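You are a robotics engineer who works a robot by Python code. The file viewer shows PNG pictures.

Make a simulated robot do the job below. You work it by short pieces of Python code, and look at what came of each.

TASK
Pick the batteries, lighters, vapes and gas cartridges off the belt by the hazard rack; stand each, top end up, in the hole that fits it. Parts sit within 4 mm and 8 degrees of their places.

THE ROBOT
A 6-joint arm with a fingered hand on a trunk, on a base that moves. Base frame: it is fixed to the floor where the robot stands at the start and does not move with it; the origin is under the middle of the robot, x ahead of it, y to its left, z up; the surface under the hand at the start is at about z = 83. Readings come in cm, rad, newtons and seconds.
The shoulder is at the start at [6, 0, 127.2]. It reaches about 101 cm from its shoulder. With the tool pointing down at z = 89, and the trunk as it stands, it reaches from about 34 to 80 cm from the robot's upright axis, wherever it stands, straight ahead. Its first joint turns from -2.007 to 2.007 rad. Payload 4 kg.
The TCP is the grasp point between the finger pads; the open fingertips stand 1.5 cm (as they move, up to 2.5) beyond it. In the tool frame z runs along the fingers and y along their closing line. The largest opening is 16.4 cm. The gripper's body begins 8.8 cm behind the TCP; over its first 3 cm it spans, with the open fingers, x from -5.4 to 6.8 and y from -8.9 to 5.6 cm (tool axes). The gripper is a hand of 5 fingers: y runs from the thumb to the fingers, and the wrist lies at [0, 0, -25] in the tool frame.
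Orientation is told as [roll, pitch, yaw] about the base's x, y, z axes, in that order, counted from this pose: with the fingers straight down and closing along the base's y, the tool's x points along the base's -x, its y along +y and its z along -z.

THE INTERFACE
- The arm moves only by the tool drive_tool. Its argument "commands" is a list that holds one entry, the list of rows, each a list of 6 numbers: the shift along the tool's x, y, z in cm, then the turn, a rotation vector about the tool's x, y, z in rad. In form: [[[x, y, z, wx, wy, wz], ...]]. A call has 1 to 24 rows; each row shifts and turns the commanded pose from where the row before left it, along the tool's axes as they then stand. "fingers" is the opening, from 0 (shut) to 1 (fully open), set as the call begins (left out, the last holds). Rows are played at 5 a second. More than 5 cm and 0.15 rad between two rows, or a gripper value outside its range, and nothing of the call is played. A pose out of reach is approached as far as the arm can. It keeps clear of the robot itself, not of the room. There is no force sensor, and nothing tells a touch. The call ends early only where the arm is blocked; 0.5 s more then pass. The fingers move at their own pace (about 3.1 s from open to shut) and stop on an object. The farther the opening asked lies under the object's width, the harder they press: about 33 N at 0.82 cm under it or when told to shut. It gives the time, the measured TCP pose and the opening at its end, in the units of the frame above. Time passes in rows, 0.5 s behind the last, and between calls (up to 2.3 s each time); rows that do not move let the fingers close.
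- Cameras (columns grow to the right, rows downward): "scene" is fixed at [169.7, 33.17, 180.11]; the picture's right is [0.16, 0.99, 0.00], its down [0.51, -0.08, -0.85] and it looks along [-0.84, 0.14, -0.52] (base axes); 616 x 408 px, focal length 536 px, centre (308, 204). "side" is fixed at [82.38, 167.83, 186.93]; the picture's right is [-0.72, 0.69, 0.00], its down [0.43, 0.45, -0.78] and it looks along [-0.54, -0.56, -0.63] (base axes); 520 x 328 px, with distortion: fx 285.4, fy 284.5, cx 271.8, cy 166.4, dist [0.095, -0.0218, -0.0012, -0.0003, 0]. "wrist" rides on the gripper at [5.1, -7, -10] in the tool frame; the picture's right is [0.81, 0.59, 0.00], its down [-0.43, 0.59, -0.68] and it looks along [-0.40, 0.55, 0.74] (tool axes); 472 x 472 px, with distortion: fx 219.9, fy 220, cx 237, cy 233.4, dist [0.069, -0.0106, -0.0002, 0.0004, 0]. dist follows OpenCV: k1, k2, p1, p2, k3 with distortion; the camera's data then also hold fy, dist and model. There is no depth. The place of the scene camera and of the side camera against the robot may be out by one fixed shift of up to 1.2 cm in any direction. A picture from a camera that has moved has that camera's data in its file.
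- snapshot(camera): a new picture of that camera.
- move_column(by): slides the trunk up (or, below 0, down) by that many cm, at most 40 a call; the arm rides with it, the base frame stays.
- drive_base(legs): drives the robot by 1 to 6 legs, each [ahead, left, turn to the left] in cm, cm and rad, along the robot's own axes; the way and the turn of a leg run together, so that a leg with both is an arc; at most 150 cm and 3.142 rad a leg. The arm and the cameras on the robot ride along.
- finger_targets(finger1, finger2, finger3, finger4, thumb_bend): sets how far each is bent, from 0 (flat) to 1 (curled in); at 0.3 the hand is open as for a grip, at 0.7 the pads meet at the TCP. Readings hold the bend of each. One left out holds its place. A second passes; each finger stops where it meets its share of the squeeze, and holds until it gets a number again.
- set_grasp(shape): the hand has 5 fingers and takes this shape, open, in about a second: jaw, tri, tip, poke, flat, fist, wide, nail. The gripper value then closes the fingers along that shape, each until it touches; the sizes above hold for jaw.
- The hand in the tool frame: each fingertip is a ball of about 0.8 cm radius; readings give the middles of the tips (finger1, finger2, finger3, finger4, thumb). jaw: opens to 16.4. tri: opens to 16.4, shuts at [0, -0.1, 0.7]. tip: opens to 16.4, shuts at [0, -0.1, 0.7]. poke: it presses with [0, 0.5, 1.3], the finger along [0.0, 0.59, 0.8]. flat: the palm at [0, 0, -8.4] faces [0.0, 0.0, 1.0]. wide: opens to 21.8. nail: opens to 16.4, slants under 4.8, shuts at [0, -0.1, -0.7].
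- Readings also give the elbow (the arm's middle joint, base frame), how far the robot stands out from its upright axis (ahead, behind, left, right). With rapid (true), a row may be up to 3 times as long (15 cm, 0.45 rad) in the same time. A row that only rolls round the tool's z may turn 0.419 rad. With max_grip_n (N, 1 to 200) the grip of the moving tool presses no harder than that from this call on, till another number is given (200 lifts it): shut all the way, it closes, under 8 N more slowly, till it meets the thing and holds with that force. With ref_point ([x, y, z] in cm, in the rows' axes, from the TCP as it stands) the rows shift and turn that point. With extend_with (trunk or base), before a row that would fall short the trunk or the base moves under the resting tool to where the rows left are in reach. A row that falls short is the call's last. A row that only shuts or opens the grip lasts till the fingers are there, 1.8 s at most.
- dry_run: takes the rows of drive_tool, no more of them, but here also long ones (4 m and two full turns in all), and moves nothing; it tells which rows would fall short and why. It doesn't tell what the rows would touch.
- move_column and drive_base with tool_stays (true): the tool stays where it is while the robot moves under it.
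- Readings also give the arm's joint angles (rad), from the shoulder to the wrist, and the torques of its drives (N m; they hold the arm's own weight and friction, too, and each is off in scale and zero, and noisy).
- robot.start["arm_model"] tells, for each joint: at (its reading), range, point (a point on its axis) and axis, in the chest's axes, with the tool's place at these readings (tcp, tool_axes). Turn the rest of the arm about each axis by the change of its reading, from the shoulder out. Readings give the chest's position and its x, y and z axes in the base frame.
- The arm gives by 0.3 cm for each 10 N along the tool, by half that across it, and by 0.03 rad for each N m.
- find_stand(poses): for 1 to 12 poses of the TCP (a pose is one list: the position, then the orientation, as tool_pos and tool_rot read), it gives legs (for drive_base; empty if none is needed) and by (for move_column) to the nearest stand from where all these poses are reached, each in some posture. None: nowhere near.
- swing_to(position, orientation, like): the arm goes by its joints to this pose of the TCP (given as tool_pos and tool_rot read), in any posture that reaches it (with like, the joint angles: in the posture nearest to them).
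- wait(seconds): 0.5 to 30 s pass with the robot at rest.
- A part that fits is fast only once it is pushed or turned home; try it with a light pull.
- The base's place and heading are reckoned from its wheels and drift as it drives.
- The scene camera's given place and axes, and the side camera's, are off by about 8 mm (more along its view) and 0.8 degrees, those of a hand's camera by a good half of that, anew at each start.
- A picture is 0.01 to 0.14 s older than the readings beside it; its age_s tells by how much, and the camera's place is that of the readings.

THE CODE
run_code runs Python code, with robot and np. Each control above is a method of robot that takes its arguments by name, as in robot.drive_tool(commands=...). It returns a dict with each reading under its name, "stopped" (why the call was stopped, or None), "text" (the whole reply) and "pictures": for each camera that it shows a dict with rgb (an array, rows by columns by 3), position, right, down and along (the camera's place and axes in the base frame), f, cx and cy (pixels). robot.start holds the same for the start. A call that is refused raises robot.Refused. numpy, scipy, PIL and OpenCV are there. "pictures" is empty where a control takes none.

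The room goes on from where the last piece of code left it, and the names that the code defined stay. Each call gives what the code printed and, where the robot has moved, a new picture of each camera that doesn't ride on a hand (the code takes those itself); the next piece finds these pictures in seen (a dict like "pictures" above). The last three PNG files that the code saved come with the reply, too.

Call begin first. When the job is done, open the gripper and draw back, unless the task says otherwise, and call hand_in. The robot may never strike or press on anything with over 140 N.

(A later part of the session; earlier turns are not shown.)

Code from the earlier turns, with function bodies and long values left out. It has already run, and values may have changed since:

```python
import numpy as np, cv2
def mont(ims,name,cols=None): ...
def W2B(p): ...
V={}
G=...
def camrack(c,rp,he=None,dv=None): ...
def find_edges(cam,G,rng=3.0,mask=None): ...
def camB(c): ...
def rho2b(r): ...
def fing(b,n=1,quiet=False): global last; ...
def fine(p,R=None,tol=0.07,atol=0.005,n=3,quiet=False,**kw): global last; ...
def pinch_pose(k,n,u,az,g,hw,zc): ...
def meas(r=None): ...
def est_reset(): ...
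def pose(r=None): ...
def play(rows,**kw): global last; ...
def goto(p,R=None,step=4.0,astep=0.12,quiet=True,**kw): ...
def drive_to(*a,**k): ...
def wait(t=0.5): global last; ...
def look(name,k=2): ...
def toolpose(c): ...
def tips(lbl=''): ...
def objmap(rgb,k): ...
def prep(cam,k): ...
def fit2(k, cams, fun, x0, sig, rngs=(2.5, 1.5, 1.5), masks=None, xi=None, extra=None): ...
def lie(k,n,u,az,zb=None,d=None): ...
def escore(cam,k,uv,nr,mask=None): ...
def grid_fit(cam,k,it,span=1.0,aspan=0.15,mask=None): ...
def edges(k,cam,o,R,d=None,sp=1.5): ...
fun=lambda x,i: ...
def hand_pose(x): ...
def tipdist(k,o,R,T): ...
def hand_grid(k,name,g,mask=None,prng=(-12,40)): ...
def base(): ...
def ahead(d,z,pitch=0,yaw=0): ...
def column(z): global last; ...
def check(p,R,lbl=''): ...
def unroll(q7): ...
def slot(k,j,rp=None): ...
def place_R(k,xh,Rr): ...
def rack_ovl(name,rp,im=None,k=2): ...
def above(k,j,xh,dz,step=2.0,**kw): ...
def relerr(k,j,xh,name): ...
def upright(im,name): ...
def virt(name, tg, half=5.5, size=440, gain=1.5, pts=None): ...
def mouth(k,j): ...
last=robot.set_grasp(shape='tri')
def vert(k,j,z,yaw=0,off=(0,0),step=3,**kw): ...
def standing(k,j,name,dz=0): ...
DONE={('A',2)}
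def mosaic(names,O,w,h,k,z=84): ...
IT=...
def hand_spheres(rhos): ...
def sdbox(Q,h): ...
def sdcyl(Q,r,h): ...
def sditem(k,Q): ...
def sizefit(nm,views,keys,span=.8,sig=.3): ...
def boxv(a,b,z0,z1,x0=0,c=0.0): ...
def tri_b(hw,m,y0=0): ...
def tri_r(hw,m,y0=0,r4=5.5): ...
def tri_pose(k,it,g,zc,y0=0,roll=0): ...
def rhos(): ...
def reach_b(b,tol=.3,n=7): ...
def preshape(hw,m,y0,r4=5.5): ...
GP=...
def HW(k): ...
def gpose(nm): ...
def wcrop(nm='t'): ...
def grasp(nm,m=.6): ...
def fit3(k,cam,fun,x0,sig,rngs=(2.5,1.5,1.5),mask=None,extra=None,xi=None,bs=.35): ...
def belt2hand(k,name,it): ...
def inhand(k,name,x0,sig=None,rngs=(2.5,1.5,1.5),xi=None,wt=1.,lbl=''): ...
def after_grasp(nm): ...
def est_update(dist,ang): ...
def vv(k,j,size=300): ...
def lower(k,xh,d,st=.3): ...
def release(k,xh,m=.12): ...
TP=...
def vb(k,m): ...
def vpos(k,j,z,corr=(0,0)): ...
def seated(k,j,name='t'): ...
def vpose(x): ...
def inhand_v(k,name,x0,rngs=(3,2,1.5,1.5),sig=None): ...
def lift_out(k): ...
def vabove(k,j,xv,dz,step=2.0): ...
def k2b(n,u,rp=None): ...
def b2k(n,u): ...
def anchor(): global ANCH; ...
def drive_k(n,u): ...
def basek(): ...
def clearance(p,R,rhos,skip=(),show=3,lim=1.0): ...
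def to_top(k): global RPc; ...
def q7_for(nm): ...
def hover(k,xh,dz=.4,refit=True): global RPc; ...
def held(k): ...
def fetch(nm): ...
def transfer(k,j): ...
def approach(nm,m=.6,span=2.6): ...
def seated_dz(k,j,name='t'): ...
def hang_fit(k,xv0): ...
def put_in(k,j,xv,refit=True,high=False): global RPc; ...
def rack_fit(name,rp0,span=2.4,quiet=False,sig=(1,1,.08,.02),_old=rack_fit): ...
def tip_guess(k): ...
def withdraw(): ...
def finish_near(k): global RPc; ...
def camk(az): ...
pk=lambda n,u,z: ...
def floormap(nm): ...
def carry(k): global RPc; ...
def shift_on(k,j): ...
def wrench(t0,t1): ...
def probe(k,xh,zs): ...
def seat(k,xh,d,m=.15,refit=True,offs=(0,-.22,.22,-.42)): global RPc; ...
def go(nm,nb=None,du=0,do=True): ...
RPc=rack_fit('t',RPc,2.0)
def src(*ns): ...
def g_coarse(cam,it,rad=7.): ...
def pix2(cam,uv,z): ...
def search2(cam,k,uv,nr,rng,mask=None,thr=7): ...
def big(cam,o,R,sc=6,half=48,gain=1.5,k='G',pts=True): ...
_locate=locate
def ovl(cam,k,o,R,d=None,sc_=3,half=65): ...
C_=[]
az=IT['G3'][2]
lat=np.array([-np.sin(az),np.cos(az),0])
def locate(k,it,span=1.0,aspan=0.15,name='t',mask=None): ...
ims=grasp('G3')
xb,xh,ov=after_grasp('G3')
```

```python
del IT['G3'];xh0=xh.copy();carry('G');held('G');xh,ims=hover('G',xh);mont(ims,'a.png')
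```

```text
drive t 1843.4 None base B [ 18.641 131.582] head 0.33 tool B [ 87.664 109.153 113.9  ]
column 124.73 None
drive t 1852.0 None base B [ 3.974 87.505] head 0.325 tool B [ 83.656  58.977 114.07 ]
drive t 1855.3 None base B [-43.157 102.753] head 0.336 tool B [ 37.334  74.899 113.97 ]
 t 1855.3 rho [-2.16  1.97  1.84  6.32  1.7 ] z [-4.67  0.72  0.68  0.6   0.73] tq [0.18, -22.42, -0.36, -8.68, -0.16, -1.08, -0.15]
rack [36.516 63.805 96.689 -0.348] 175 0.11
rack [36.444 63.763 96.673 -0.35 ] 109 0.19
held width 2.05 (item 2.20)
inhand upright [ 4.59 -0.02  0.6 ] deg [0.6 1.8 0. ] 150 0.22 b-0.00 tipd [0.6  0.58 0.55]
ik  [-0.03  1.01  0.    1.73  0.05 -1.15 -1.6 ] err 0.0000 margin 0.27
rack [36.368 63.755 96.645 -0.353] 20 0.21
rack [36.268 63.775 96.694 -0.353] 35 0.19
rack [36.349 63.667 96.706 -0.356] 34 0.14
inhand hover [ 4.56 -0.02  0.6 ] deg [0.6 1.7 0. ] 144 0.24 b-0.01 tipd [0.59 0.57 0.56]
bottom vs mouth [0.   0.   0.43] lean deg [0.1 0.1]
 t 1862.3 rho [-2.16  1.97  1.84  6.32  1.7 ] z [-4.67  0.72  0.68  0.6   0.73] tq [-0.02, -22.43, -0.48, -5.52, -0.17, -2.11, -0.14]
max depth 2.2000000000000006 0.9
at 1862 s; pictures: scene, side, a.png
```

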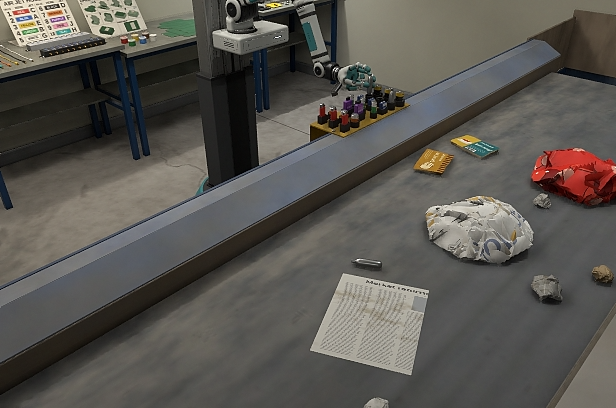

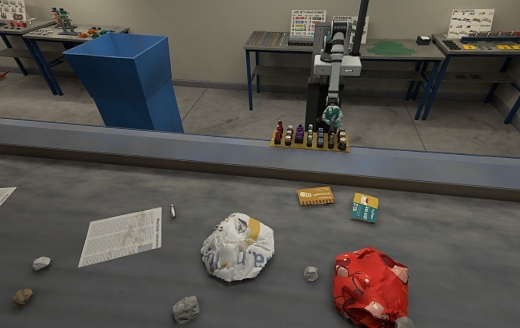

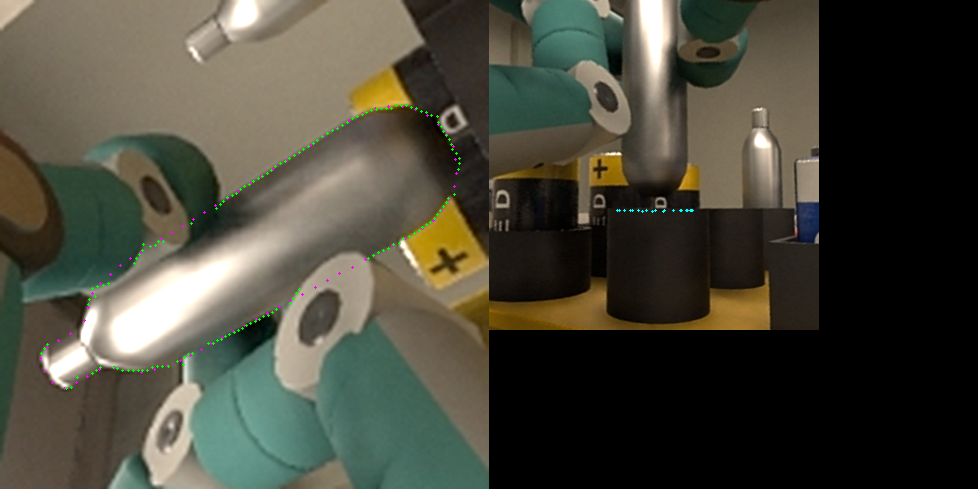

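```python
ok,ims=seat('G',xh,2.0,m=.15);print(ok);mont(ims,'a.png')
```

```text
rack [36.354 63.667 96.706 -0.356] 35 0.17
probe ['0.05:-0.06', '-0.10:-0.04', '-0.25:-0.08', '-0.45:-0.08', '-0.70:-0.10', '-1.00:-0.06', '-1.35:0.09', '-1.70:-0.03', '-2.00:0.07']
fing t 1870.6 None rho [-2.16  2.47  2.43  6.32  2.17] z [-4.67  0.73  0.72  0.6   0.53] [1.0, 0.62, 0.62, 0.43, 0.63]
True
at 1871 s; pictures: scene, side, a.png
```

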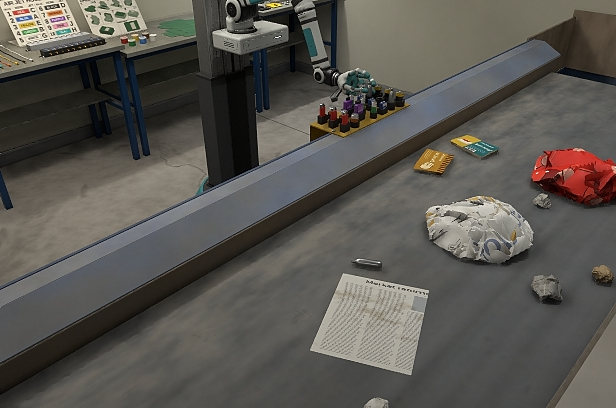

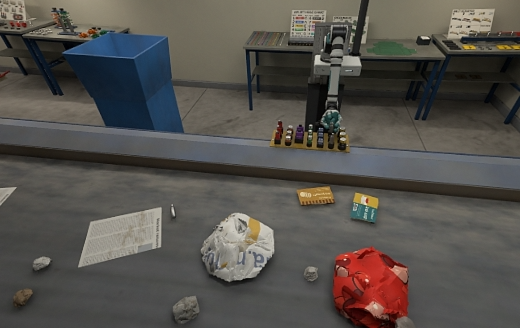

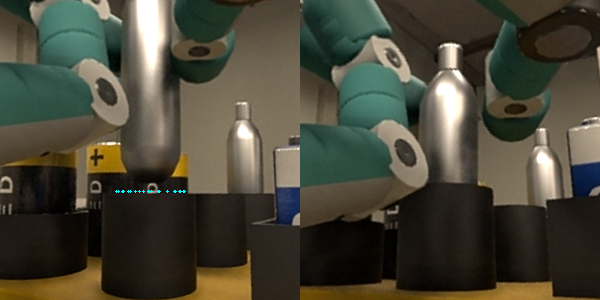

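```python
withdraw();TP['G']['z']=5.45;im=to_top('G');tips()
print([round(clearance(*vpos('G',j,TP['G']['z']),rhos(),show=3,lim=1.5),2) for j in range(2)])
mont([im,look('t',1.2)],'a.png')
```

```text
drive t 1880.4 None base B [-15.05   92.978] head 0.301 tool B [ 62.559  63.333 116.1  ]
rack [36.825 63.702 96.829 -0.351] 275 0.11
rack [36.661 63.67  96.812 -0.351] 185 0.18
 t 1886.4 rho [-2.16  2.47  2.43 11.6   2.42] z [-4.67  0.73  0.72 -1.05  0.52] tq [0.2, -15.0, -0.43, -6.71, -0.19, -0.05, -0.12]
clear [('1.19', 'iD0', 'f2'), ('1.24', 'iN0', 'f5'), ('1.43', 'iG2', 'f4')]
clear [('1.19', 'iD1', 'f2'), ('1.24', 'iN1', 'f5')]
[np.float64(1.19), np.float64(1.19)]
at 1886 s; pictures: scene, side, a.png
```

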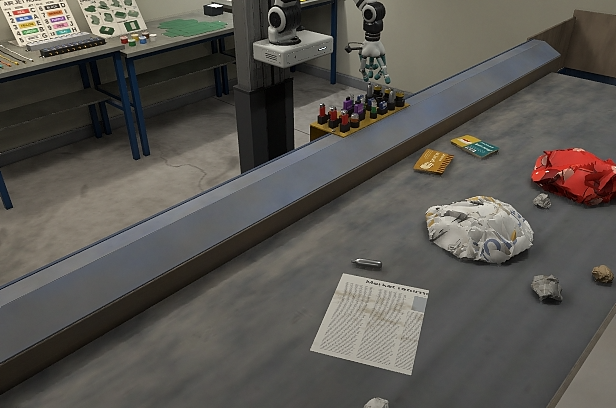

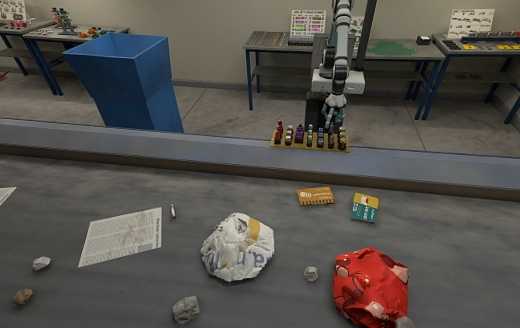

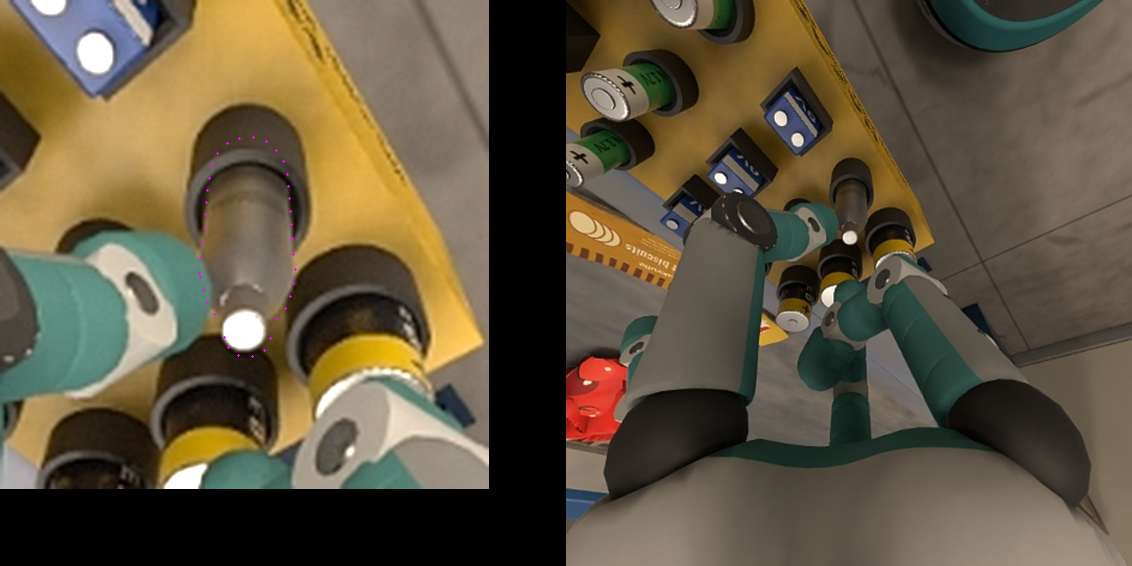

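```python
pa,R=vpos('G',0,TP['G']['z']);pb,_=vpos('G',1,TP['G']['z'])
cl=[clearance(pa+[0,0,z],R,rhos(),show=0) for z in np.arange(0,5.1,.5)]+[clearance(pb+[0,0,z],R,rhos(),show=0) for z in np.arange(0,7.1,.5)]+[clearance(pa+(pb-pa)*t+[0,0,4],R,rhos(),show=0) for t in np.linspace(0,1,7)]
print(np.round(cl,1));assert min(cl)>.7
ok,xv,ims=shift_on('G',1);print(ok);mont(ims,'a.png')
```

```text
[1.2 1.4 1.5 1.7 1.8 1.9 2.1 2.4 2.7 3.  3.4 1.2 1.4 1.6 1.7 1.9 2.2 2.5 2.7 2.8 2.9 3.  3.3 3.5 3.8 4.2 2.7 2.8 3.  3.2 3.1 3.1 2.8]
fing t 1889.7 None rho [-2.16  1.65  1.63 11.6   1.67] z [-4.67  0.73  0.71 -1.05  0.77] [1.0, 0.66, 0.66, 0.05, 0.66]
 t 1892.7 rho [-2.16  1.56  1.68 11.6   1.65] z [-4.67  0.81  0.7  -1.05  0.77] tq [0.61, -15.35, -0.41, -6.55, -0.1, 0.12, -0.14]
vhand bottom [-0.17  0.01  6.14] deg [-0.2 -1.9 -0. ] 96 0.26 tipd [0.45 0.59 0.55]
guess [ 0.    0.    6.17 -0.01  0.    0.  ]
rack [36.603 63.728 96.903 -0.351] 210 0.15
vhand bottom [-0.2   0.02  6.17] deg [-0.7 -2.5 -0. ] 95 0.25 tipd [0.47 0.64 0.51]
lower ['0.0:-0.40/0.00', '-0.3:0.03/0.00', '-0.6:-0.11/0.00', '-1.1:-0.31/0.00', '-1.7:0.21/0.00', '-2.4:0.14/0.00', '-3.0:0.37/0.00']
rack [36.657 63.742 96.848 -0.352] 230 0.18
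True
at 1905 s; pictures: scene, side, a.png
```

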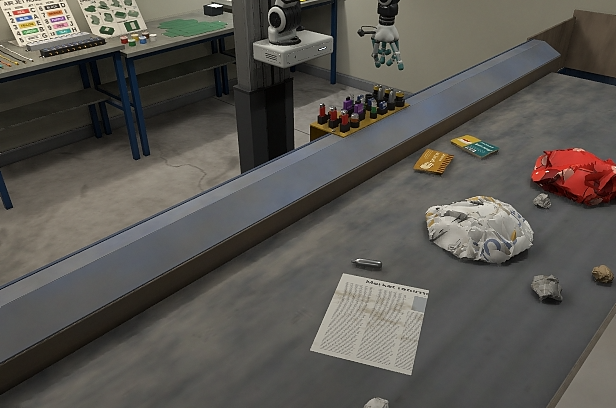

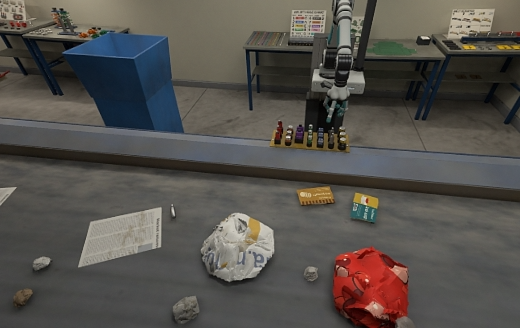

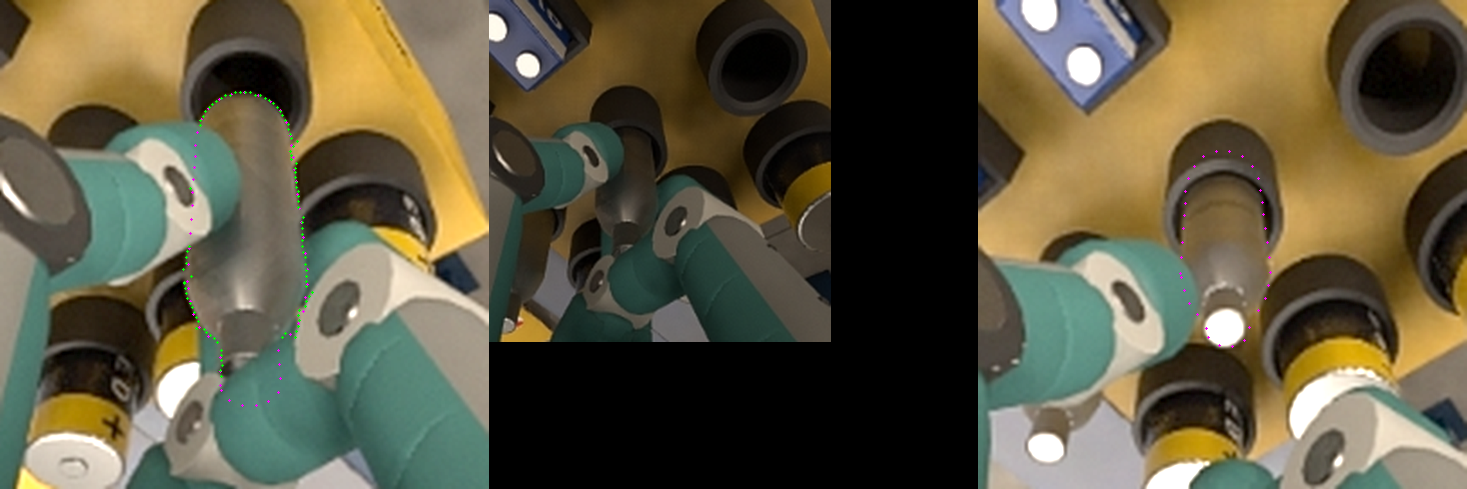

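```python
go('G1',nb=6,do=False);print(last['chest position'],last['stopped'])
column(121.5);q7_for('G1')
goto(*ahead(66,112));im=look('t',1.2);x,ov=locate('G',IT['G1'],2.6);print(x-IT['G1'],b2k(*x[:2]));mont([im,ov],'a.png')
```

```text
drive t 1910.4 None base B [-23.779  16.675] head 0.296 tool B [ 30.442  -4.538 116.79 ]
drive t 1912.5 None base B [-8.761 11.704] head 0.318 tool B [ 46.036  -8.614 116.79 ]
base k [ 6.1 17.1]
[-13.63, 4.2, 124.67] None
column 121.57 None
G1 grasp q [-0.01  1.27  0.    0.87 -0.    1.    1.11] err 0.0000 margin 0.41
coarse [ 63.79 -12.5   -2.96] 6.9
locate G [ 64.251 -12.544  -3.003] 55 0.30
[0.043 1.596 0.015] (np.float64(83.00619748617893), np.float64(18.53649300663318))
at 1915 s; pictures: scene, side, a.png
```

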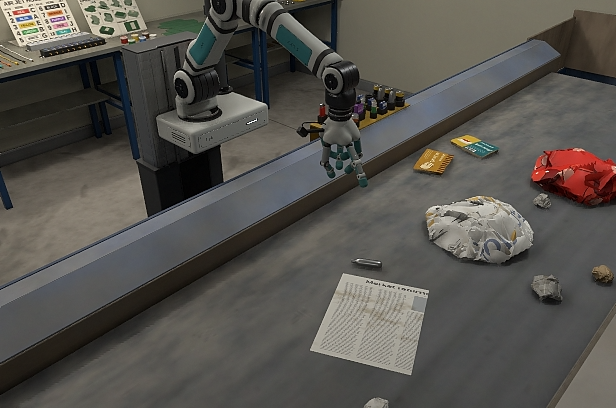

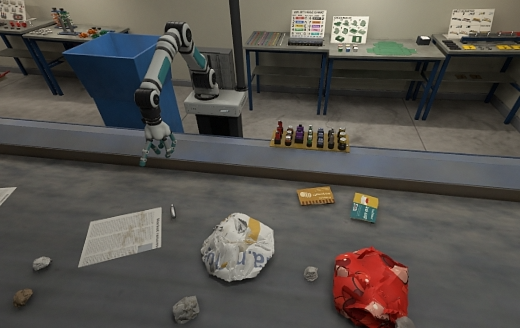

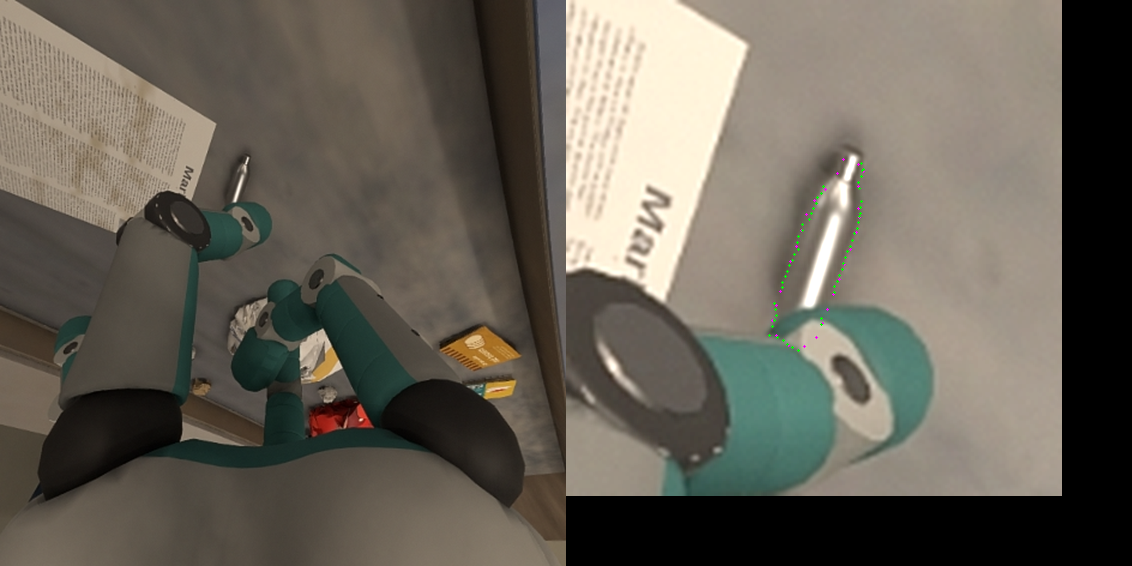

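```python
IT['G1']=[63.85,-12.55,-2.98]
ims=approach('G1');mont(ims+[look('t',1.05)],'a.png')
```

```text
G1 grasp q [-0.03  1.24  0.    0.94 -0.    0.97  1.09] err 0.0000 margin 0.45
coarse [ 63.99 -12.33  -2.98] 7.7
locate G [ 63.799 -12.418  -2.962] 79 0.20
locate G [ 63.97  -12.291  -2.966] 62 0.10
shift [-0.05  0.13  0.02] min clear 24.51
at 1924 s; pictures: scene, side, a.png
```

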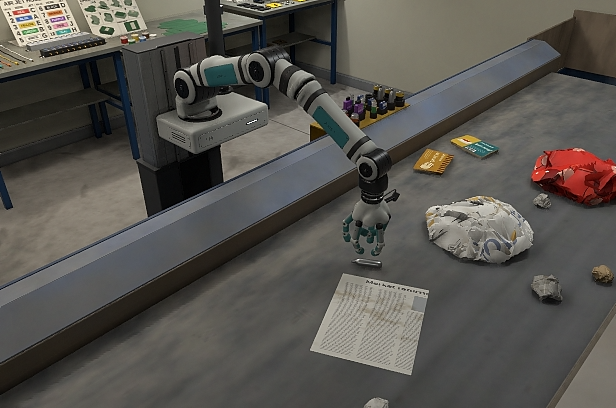

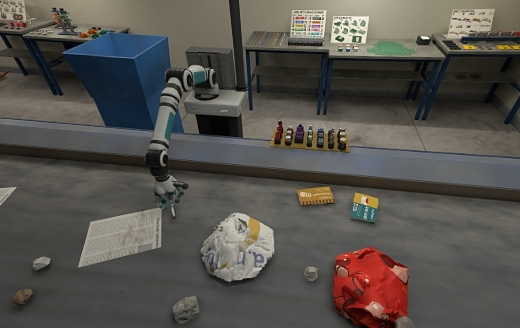

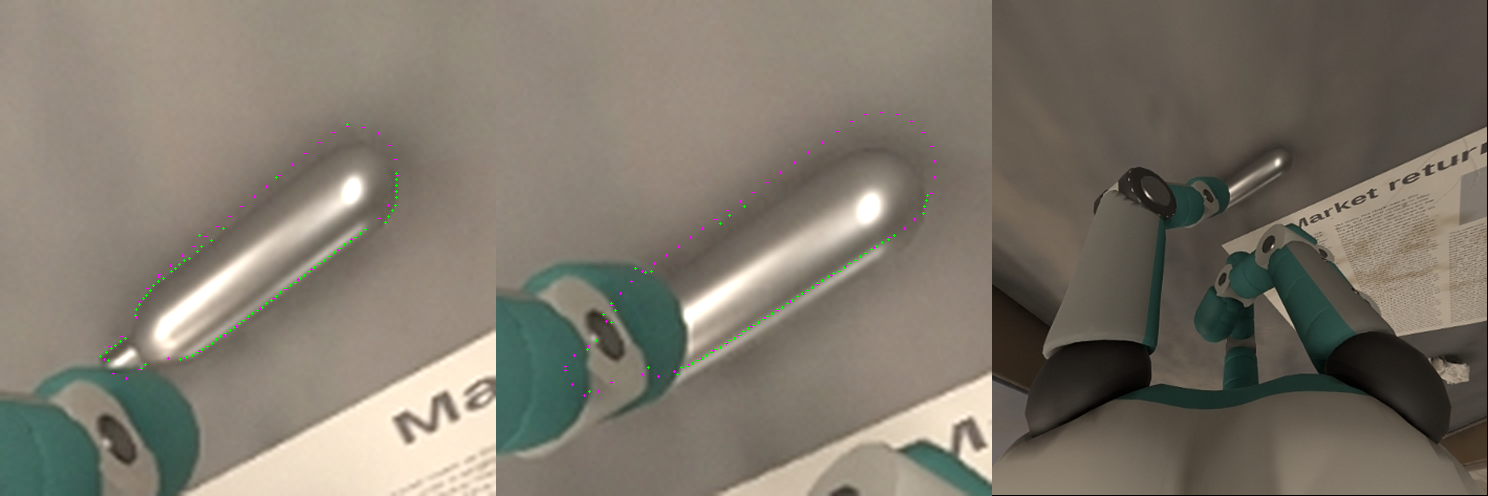

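```python
cam=camB(V['t']);az=IT['G1'][2];lat=np.array([-np.sin(az),np.cos(az),0]);ax=np.array([np.cos(az),np.sin(az),0]);ims=[];C_=[]
x0=np.array(IT['G1'])+.55*lat+.3*ax
ims.append(big(cam,*lie('G',*x0)[:2],sc=5,half=55,gain=1.9,pts=False));cam['m']=[];ims.append(big(cam,*lie('G',*x0)[:2],sc=5,half=55,gain=1.9))
x,n,e=fit2('G',[cam],lambda x,i: lie('G',*x),x0,[.3,.3,.05],rngs=(2,1.5,1.5));print(x0,x,n,e);ims.append(big(cam,*lie('G',*x)[:2],sc=5,half=55,gain=1.9))
mont(ims,'a.png')
```

```text
[ 63.771 -12.885  -2.966] [ 63.601 -12.935  -2.949] 47 0.46618184693930853
at 1924 s; pictures: a.png
```

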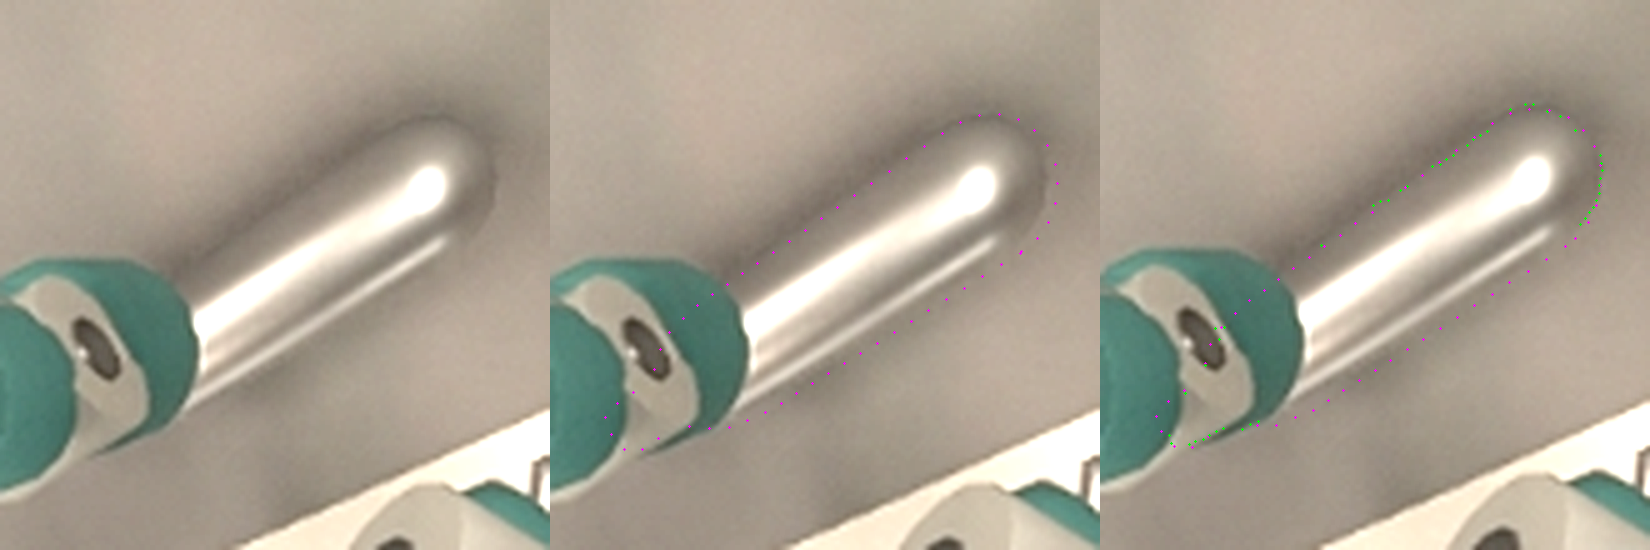

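```python
IT['G1']=[63.6,-12.9,-2.96];p,R=gpose('G1');goto(p+[0,0,6],R);goto(p+[0,0,2.4],R,step=2);look('t');cam=camB(V['t']);x0=np.array(IT['G1'])
ims=[big(cam,*lie('G',*x0)[:2],sc=4.4,half=62,gain=1.9,pts=False),big(cam,*lie('G',*x0)[:2],sc=4.4,half=62,gain=1.9)]
x,n,e=fit2('G',[cam],lambda x,i: lie('G',*x),x0,[.3,.3,.05],rngs=(2,1.5,1.5));print(x0,x,n,e);ims.append(big(cam,*lie('G',*x)[:2],sc=4.4,half=62,gain=1.9))
mont(ims,'a.png')
```

```text
[ 63.6  -12.9   -2.96] [ 63.333 -12.891  -2.905] 68 0.3968011563479783
at 1926 s; pictures: scene, side, a.png
```

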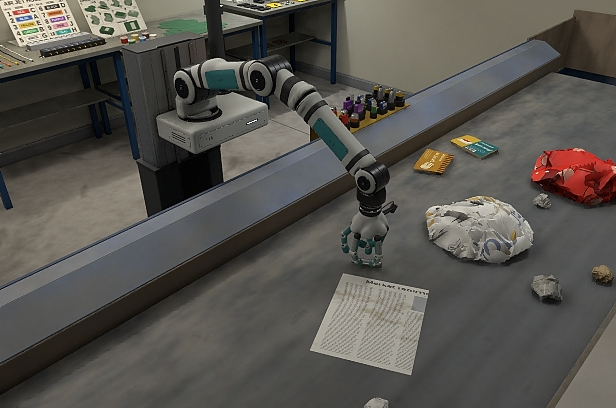

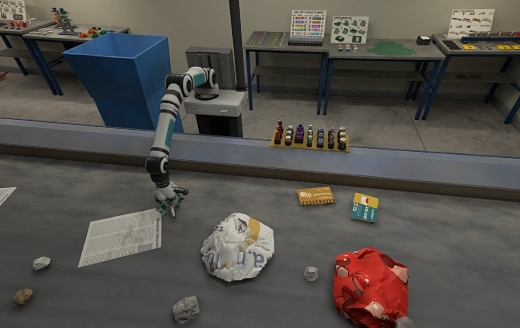

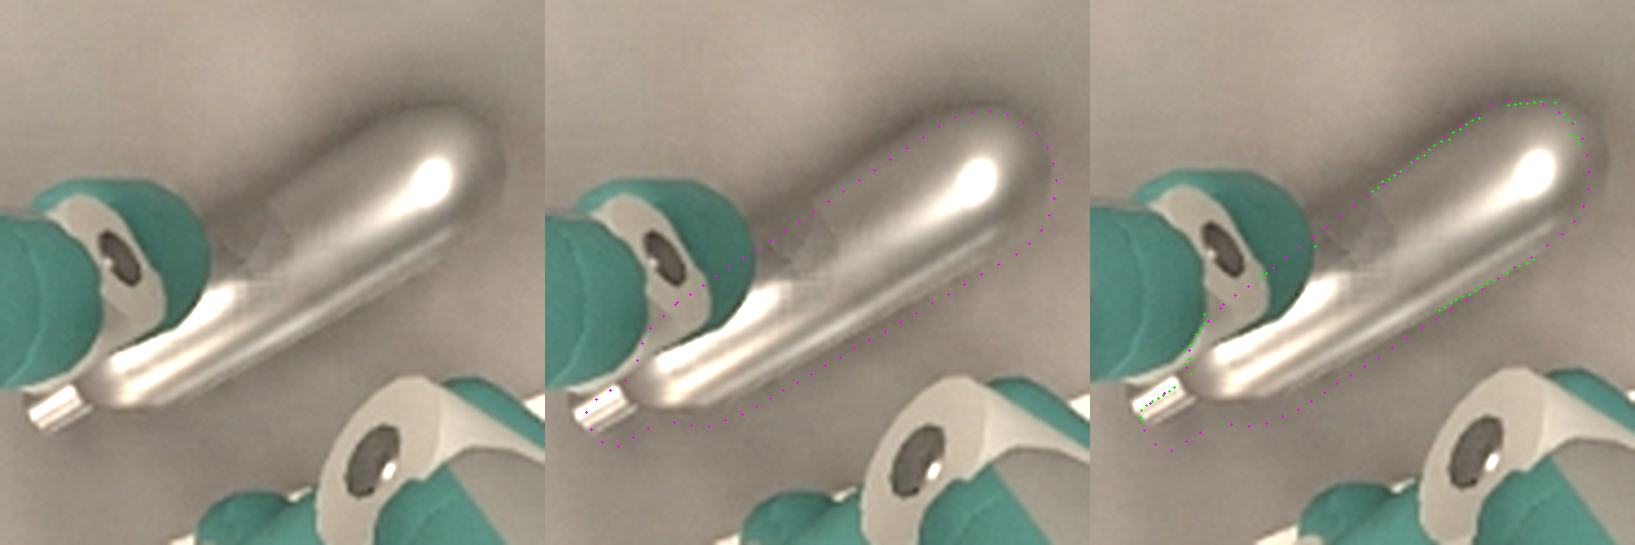

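```python
x=np.array(IT['G1'])-.17*lat+[0,0,-.026];IT['G1']=list(x);cam['m']=[];o0=big(cam,*lie('G',*x)[:2],sc=3.6,half=62,gain=1.9)
k='G';P=GP[k];hw=HW(k);p,R=gpose('G1');goto(p+[0,0,2.4],R,step=1);ims=[]
goto(p+[0,0,.6],R,step=1);goto(p,R,max_grip_n=P['F']);ims.append(wcrop('g0'))
fing(tri_b(hw,0.1,P['y0']),quiet=True);fing(tri_b(hw,-.35,P['y0']));wait(.6);tips();ims.append(wcrop('g1'))
goto(p+[0,0,.6],R,step=.3);goto(p+[0,0,2],R,step=.7);tips();ims.append(wcrop('g2'));held('G')
goto(pose()[0]+[0,0,9],step=2);look('h0');xh,ov=inhand('G','h0',np.array([4.55,-.04,.6,0,.01,0]),rngs=(3,2,1.5,1.5));held('G')
mont([o0,ims[0],ims[2],ov],'a.png')
```

```text
fing t 1930.1 None rho [-2.16  1.97  1.99  6.34  1.82] z [-4.67  0.81  0.86  0.59  0.69] [1.0, 0.64, 0.64, 0.43, 0.66]
 t 1930.7 rho [-2.16  1.89  1.99  6.34  1.82] z [-4.67  0.72  0.86  0.59  0.69] tq [-0.05, -25.58, -0.42, -7.32, -0.05, 0.09, -0.11]
 t 1932.5 rho [-2.16  1.89  1.99  6.34  1.82] z [-4.67  0.72  0.86  0.59  0.69] tq [0.57, -25.39, -0.34, -7.32, -0.12, 0.15, -0.12]
held width 2.17 (item 2.20)
inhand  [ 4.6  -0.13  0.59] deg [-0.2  0.4  0. ] 155 0.29 b-0.19 tipd [0.55 0.73 0.61]
held width 2.17 (item 2.20)
at 1934 s; pictures: scene, side, a.png
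```

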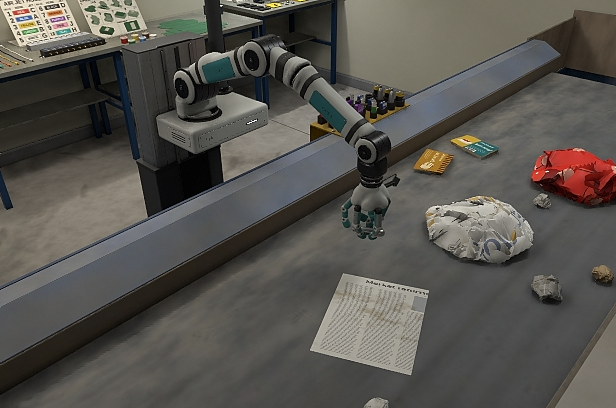

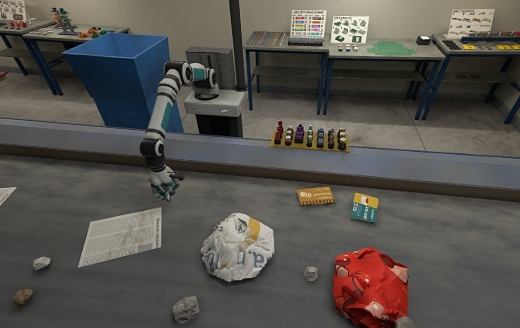

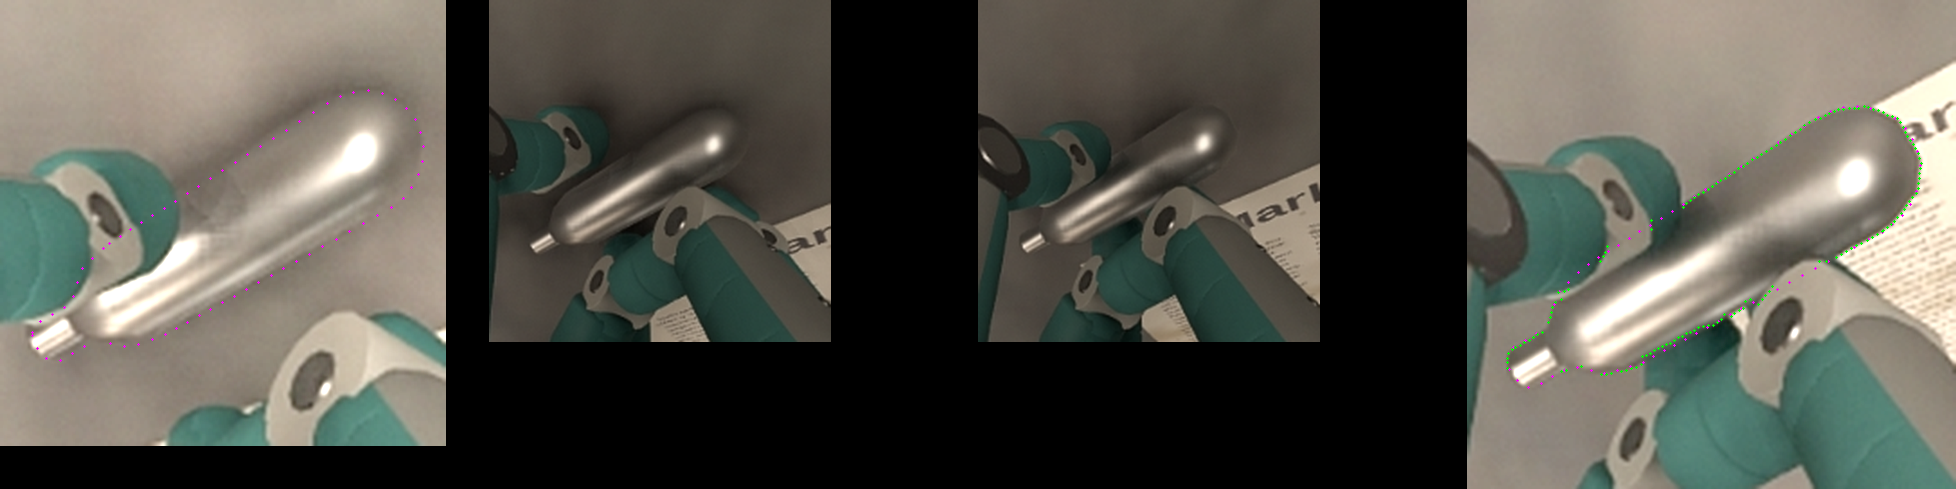

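```python
del IT['G1'];xh0=xh.copy();carry('G');held('G');xh,ims=hover('G',xh);mont(ims,'a.png')
```

```text
drive t 1937.9 None base B [-20.979  16.37 ] head 0.312 tool B [ 46.9    -7.271 113.93 ]
column 124.79 None
drive t 1949.2 None base B [ 2.558 88.617] head 0.322 tool B [ 82.764  59.169 114.17 ]
drive t 1952.4 None base B [-42.063 103.19 ] head 0.314 tool B [ 37.601  73.329 114.14 ]
 t 1952.4 rho [-2.16  1.89  1.86  6.34  1.82] z [-4.67  0.72  0.75  0.59  0.69] tq [0.04, -22.43, -0.51, -8.8, -0.28, -1.06, -0.06]
rack [36.614 61.86  96.733 -0.372] 157 0.15
rack [36.543 61.784 96.597 -0.369] 91 0.16
held width 2.07 (item 2.20)
inhand upright [ 4.64 -0.19  0.55] deg [-0.3  0.9  0. ] 153 0.23 b-0.15 tipd [0.61 0.54 0.57]
ik  [-0.01  1.03  0.    1.72  0.03 -1.16 -1.58] err 0.0000 margin 0.25
rack: few edges 4
rack: few edges 3
rack: few edges 5
inhand hover [ 4.63 -0.16  0.6 ] deg [0.1 1.6 0. ] 148 0.22 b-0.16 tipd [0.6  0.55 0.57]
bottom vs mouth [0.06 0.03 0.42] lean deg [-0.7 -0.4]
 t 1960.5 rho [-2.16  1.89  1.77  6.34  1.82] z [-4.67  0.72  0.65  0.59  0.69] tq [-0.25, -22.23, -0.39, -5.8, -0.11, -2.27, -0.15]
max depth 2.4000000000000004 0.88
at 1961 s; pictures: scene, side, a.png
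```

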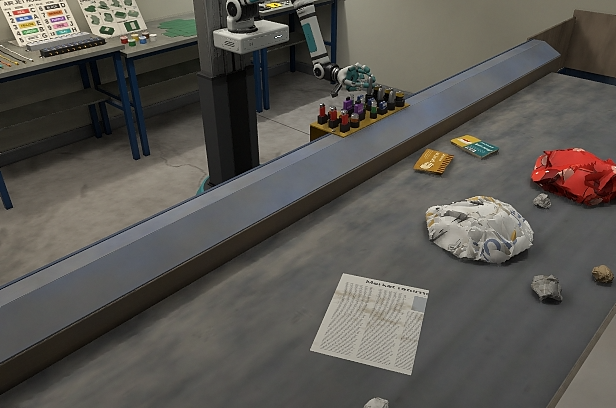

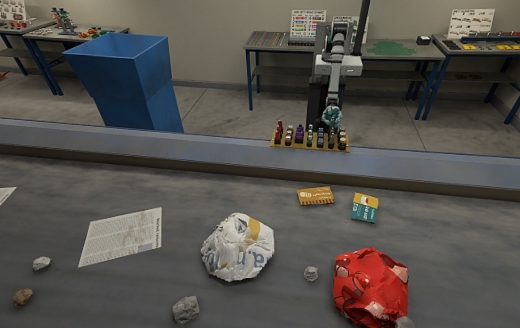

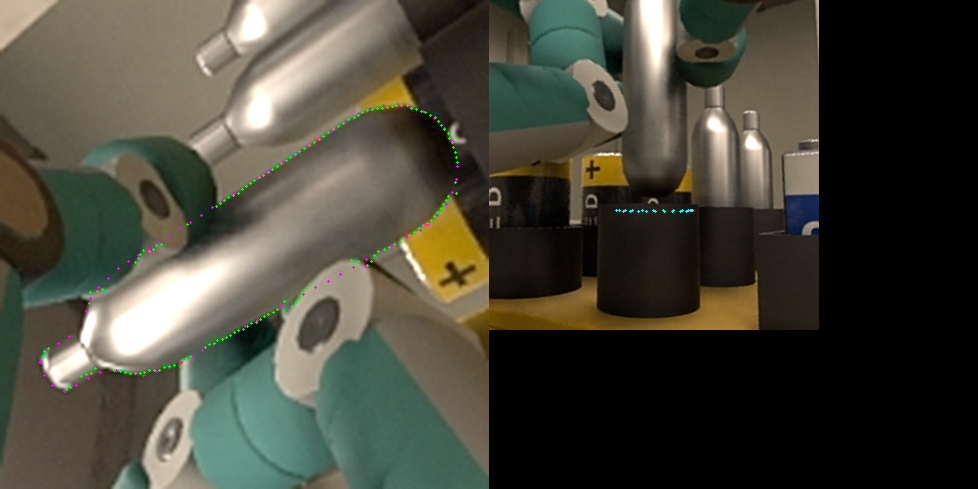

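```python
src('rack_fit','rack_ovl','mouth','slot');print(RPc)
look('t');mont([virt('t',slot('G',0)[0]+[0,0,.5],half=9,size=900,pts=mouth('G',0),gain=2)],'a.png')
```

```text
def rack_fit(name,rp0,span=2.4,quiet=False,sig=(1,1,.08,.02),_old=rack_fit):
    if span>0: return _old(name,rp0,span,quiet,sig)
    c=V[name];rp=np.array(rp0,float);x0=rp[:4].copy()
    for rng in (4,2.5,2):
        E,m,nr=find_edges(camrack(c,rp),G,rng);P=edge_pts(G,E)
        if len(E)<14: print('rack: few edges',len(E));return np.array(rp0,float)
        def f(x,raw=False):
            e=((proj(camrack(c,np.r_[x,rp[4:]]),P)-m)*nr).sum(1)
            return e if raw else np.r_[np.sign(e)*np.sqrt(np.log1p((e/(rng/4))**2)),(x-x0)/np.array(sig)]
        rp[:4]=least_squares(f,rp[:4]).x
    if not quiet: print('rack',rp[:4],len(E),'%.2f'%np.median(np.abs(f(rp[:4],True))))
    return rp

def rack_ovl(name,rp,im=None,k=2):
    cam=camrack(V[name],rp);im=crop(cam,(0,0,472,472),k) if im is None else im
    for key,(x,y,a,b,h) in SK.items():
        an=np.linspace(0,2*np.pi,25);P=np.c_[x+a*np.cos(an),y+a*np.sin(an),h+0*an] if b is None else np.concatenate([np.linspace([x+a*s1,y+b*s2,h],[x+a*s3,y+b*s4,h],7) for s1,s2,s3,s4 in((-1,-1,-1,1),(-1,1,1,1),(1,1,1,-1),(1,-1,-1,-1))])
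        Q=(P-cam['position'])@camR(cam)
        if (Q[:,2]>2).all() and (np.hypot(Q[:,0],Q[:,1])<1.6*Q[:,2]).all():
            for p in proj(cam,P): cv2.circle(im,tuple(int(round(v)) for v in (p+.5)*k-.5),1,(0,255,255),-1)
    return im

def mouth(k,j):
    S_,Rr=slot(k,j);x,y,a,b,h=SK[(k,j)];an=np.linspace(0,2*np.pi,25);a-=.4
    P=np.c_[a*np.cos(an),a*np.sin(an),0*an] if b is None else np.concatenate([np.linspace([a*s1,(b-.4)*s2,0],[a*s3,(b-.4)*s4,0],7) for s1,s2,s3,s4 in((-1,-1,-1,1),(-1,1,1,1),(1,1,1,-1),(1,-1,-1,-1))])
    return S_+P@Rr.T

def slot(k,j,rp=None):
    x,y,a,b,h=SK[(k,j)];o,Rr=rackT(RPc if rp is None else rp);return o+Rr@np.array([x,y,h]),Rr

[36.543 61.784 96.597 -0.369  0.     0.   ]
at 1961 s; pictures: a.png
```

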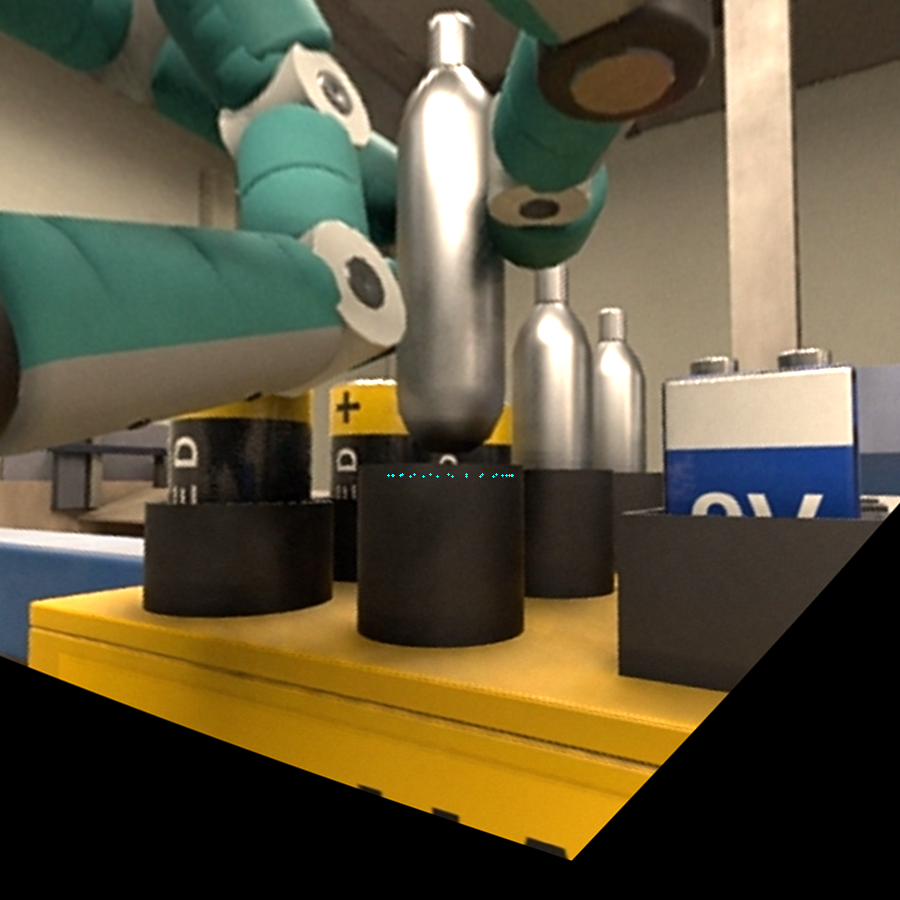

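```python
cam=camB(V['t']);a=W2B(slot('G',0)[0])-cam['position'];a[2]=0;a/=np.linalg.norm(a);lf=np.array([-a[1],a[0],0]);best=[]
for dr in(-.3,-.15,0,.15,.3):
    for dz in(.12,.2):
        rp=RPc.copy();rp[:3]+=.2*lf+dr*a+[0,0,dz];E,m,nr=find_edges(camrack(V['t'],rp),G,2);best.append((len(E),dr,dz,rp))
print([b[:3] for b in best])
rp=RPc.copy();rp[:3]+=.2*lf+[0,0,.15];r1=rack_fit('t',rp,0,sig=(.15,.15,.06,.004));print(rp,r1)
RPc=r1;above('G',0,xh,.4,step=.3);look('t');r2=rack_fit('t',RPc,0,sig=(.12,.12,.05,.003))
mont([virt('t',slot('G',0)[0]+[0,0,.5],half=6,size=720,pts=mouth('G',0),gain=2)],'a.png')
```

```text
[(4, -0.3, 0.12), (15, -0.3, 0.2), (5, -0.15, 0.12), (32, -0.15, 0.2), (19, 0, 0.12), (36, 0, 0.2), (35, 0.15, 0.12), (34, 0.15, 0.2), (35, 0.3, 0.12), (21, 0.3, 0.2)]
rack [36.601 62.005 96.765 -0.37 ] 35 0.09
[36.506 61.98  96.747 -0.369  0.     0.   ] [36.601 62.005 96.765 -0.37   0.     0.   ]
rack [36.516 61.937 96.717 -0.371] 33 0.14
at 1961 s; pictures: scene, side, a.png
```

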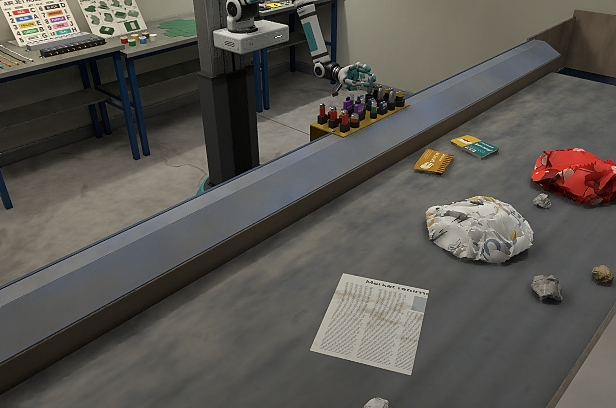

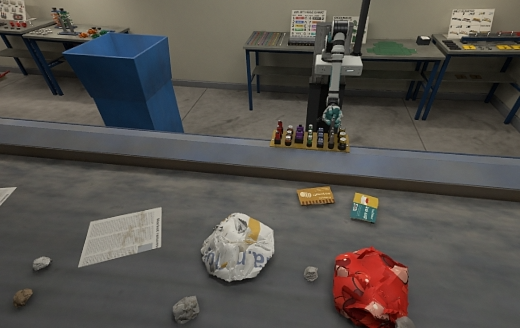

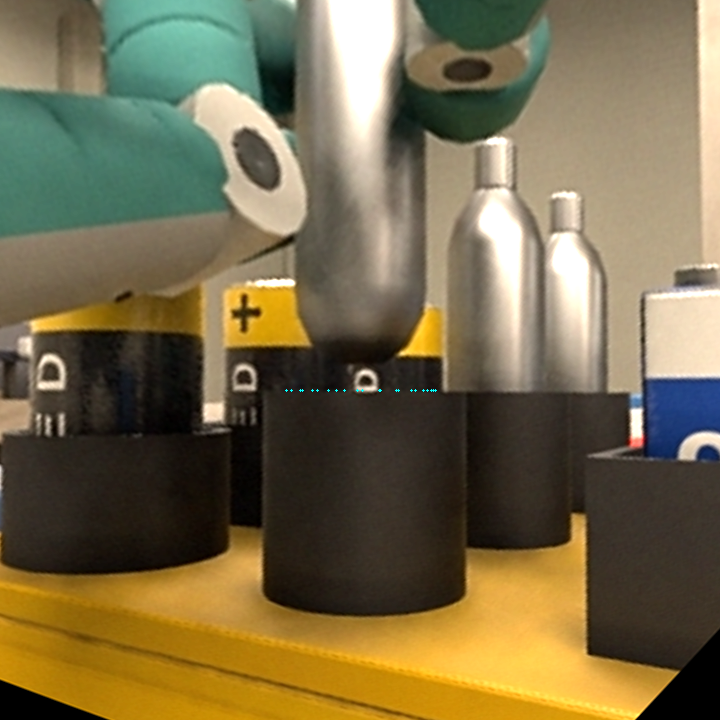

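```python
RPc=(r1+r2)/2;ok,ims=seat('G',xh,2.05,m=.15);print(ok);mont(ims,'a.png')
```

```text
rack [36.501 61.936 96.721 -0.371] 33 0.17
probe ['0.05:-0.14', '-0.10:-0.11', '-0.25:-0.17', '-0.45:-0.02', '-0.70:0.09', '-1.00:-0.11', '-1.35:-0.12', '-1.70:-0.10', '-2.05:-0.09']
fing t 1969.3 None rho [-2.16  2.38  2.39  6.34  2.27] z [-4.67  0.71  0.67  0.59  0.74] [1.0, 0.62, 0.62, 0.43, 0.63]
True
at 1970 s; pictures: scene, side, a.png
```

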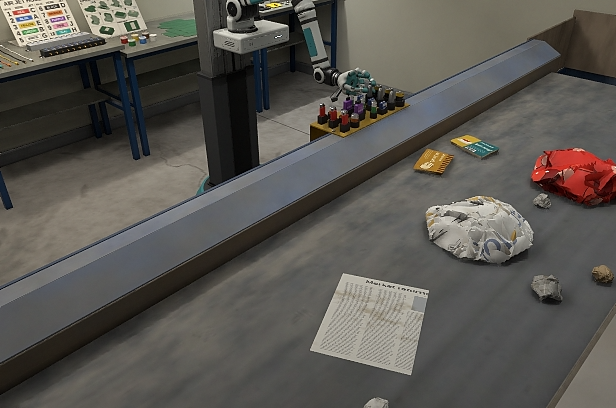

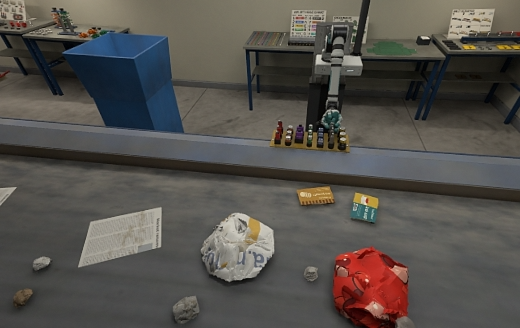

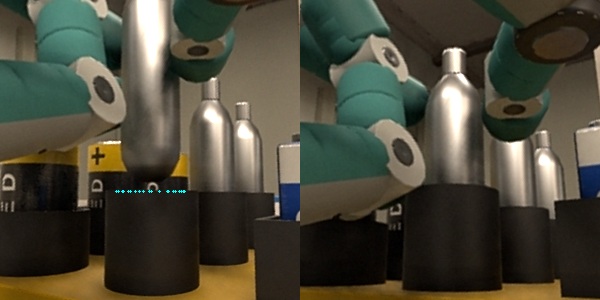

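```python
im=finish_near('G');print(len(DONE));mont([im,look('t',1.5)],'a.png');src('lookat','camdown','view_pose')
```

```text
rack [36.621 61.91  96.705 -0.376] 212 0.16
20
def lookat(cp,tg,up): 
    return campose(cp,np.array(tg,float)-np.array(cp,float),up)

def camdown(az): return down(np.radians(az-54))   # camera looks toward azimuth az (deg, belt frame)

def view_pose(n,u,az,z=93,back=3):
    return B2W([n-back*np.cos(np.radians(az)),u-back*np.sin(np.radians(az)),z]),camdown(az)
at 1977 s; pictures: scene, side, a.png
```

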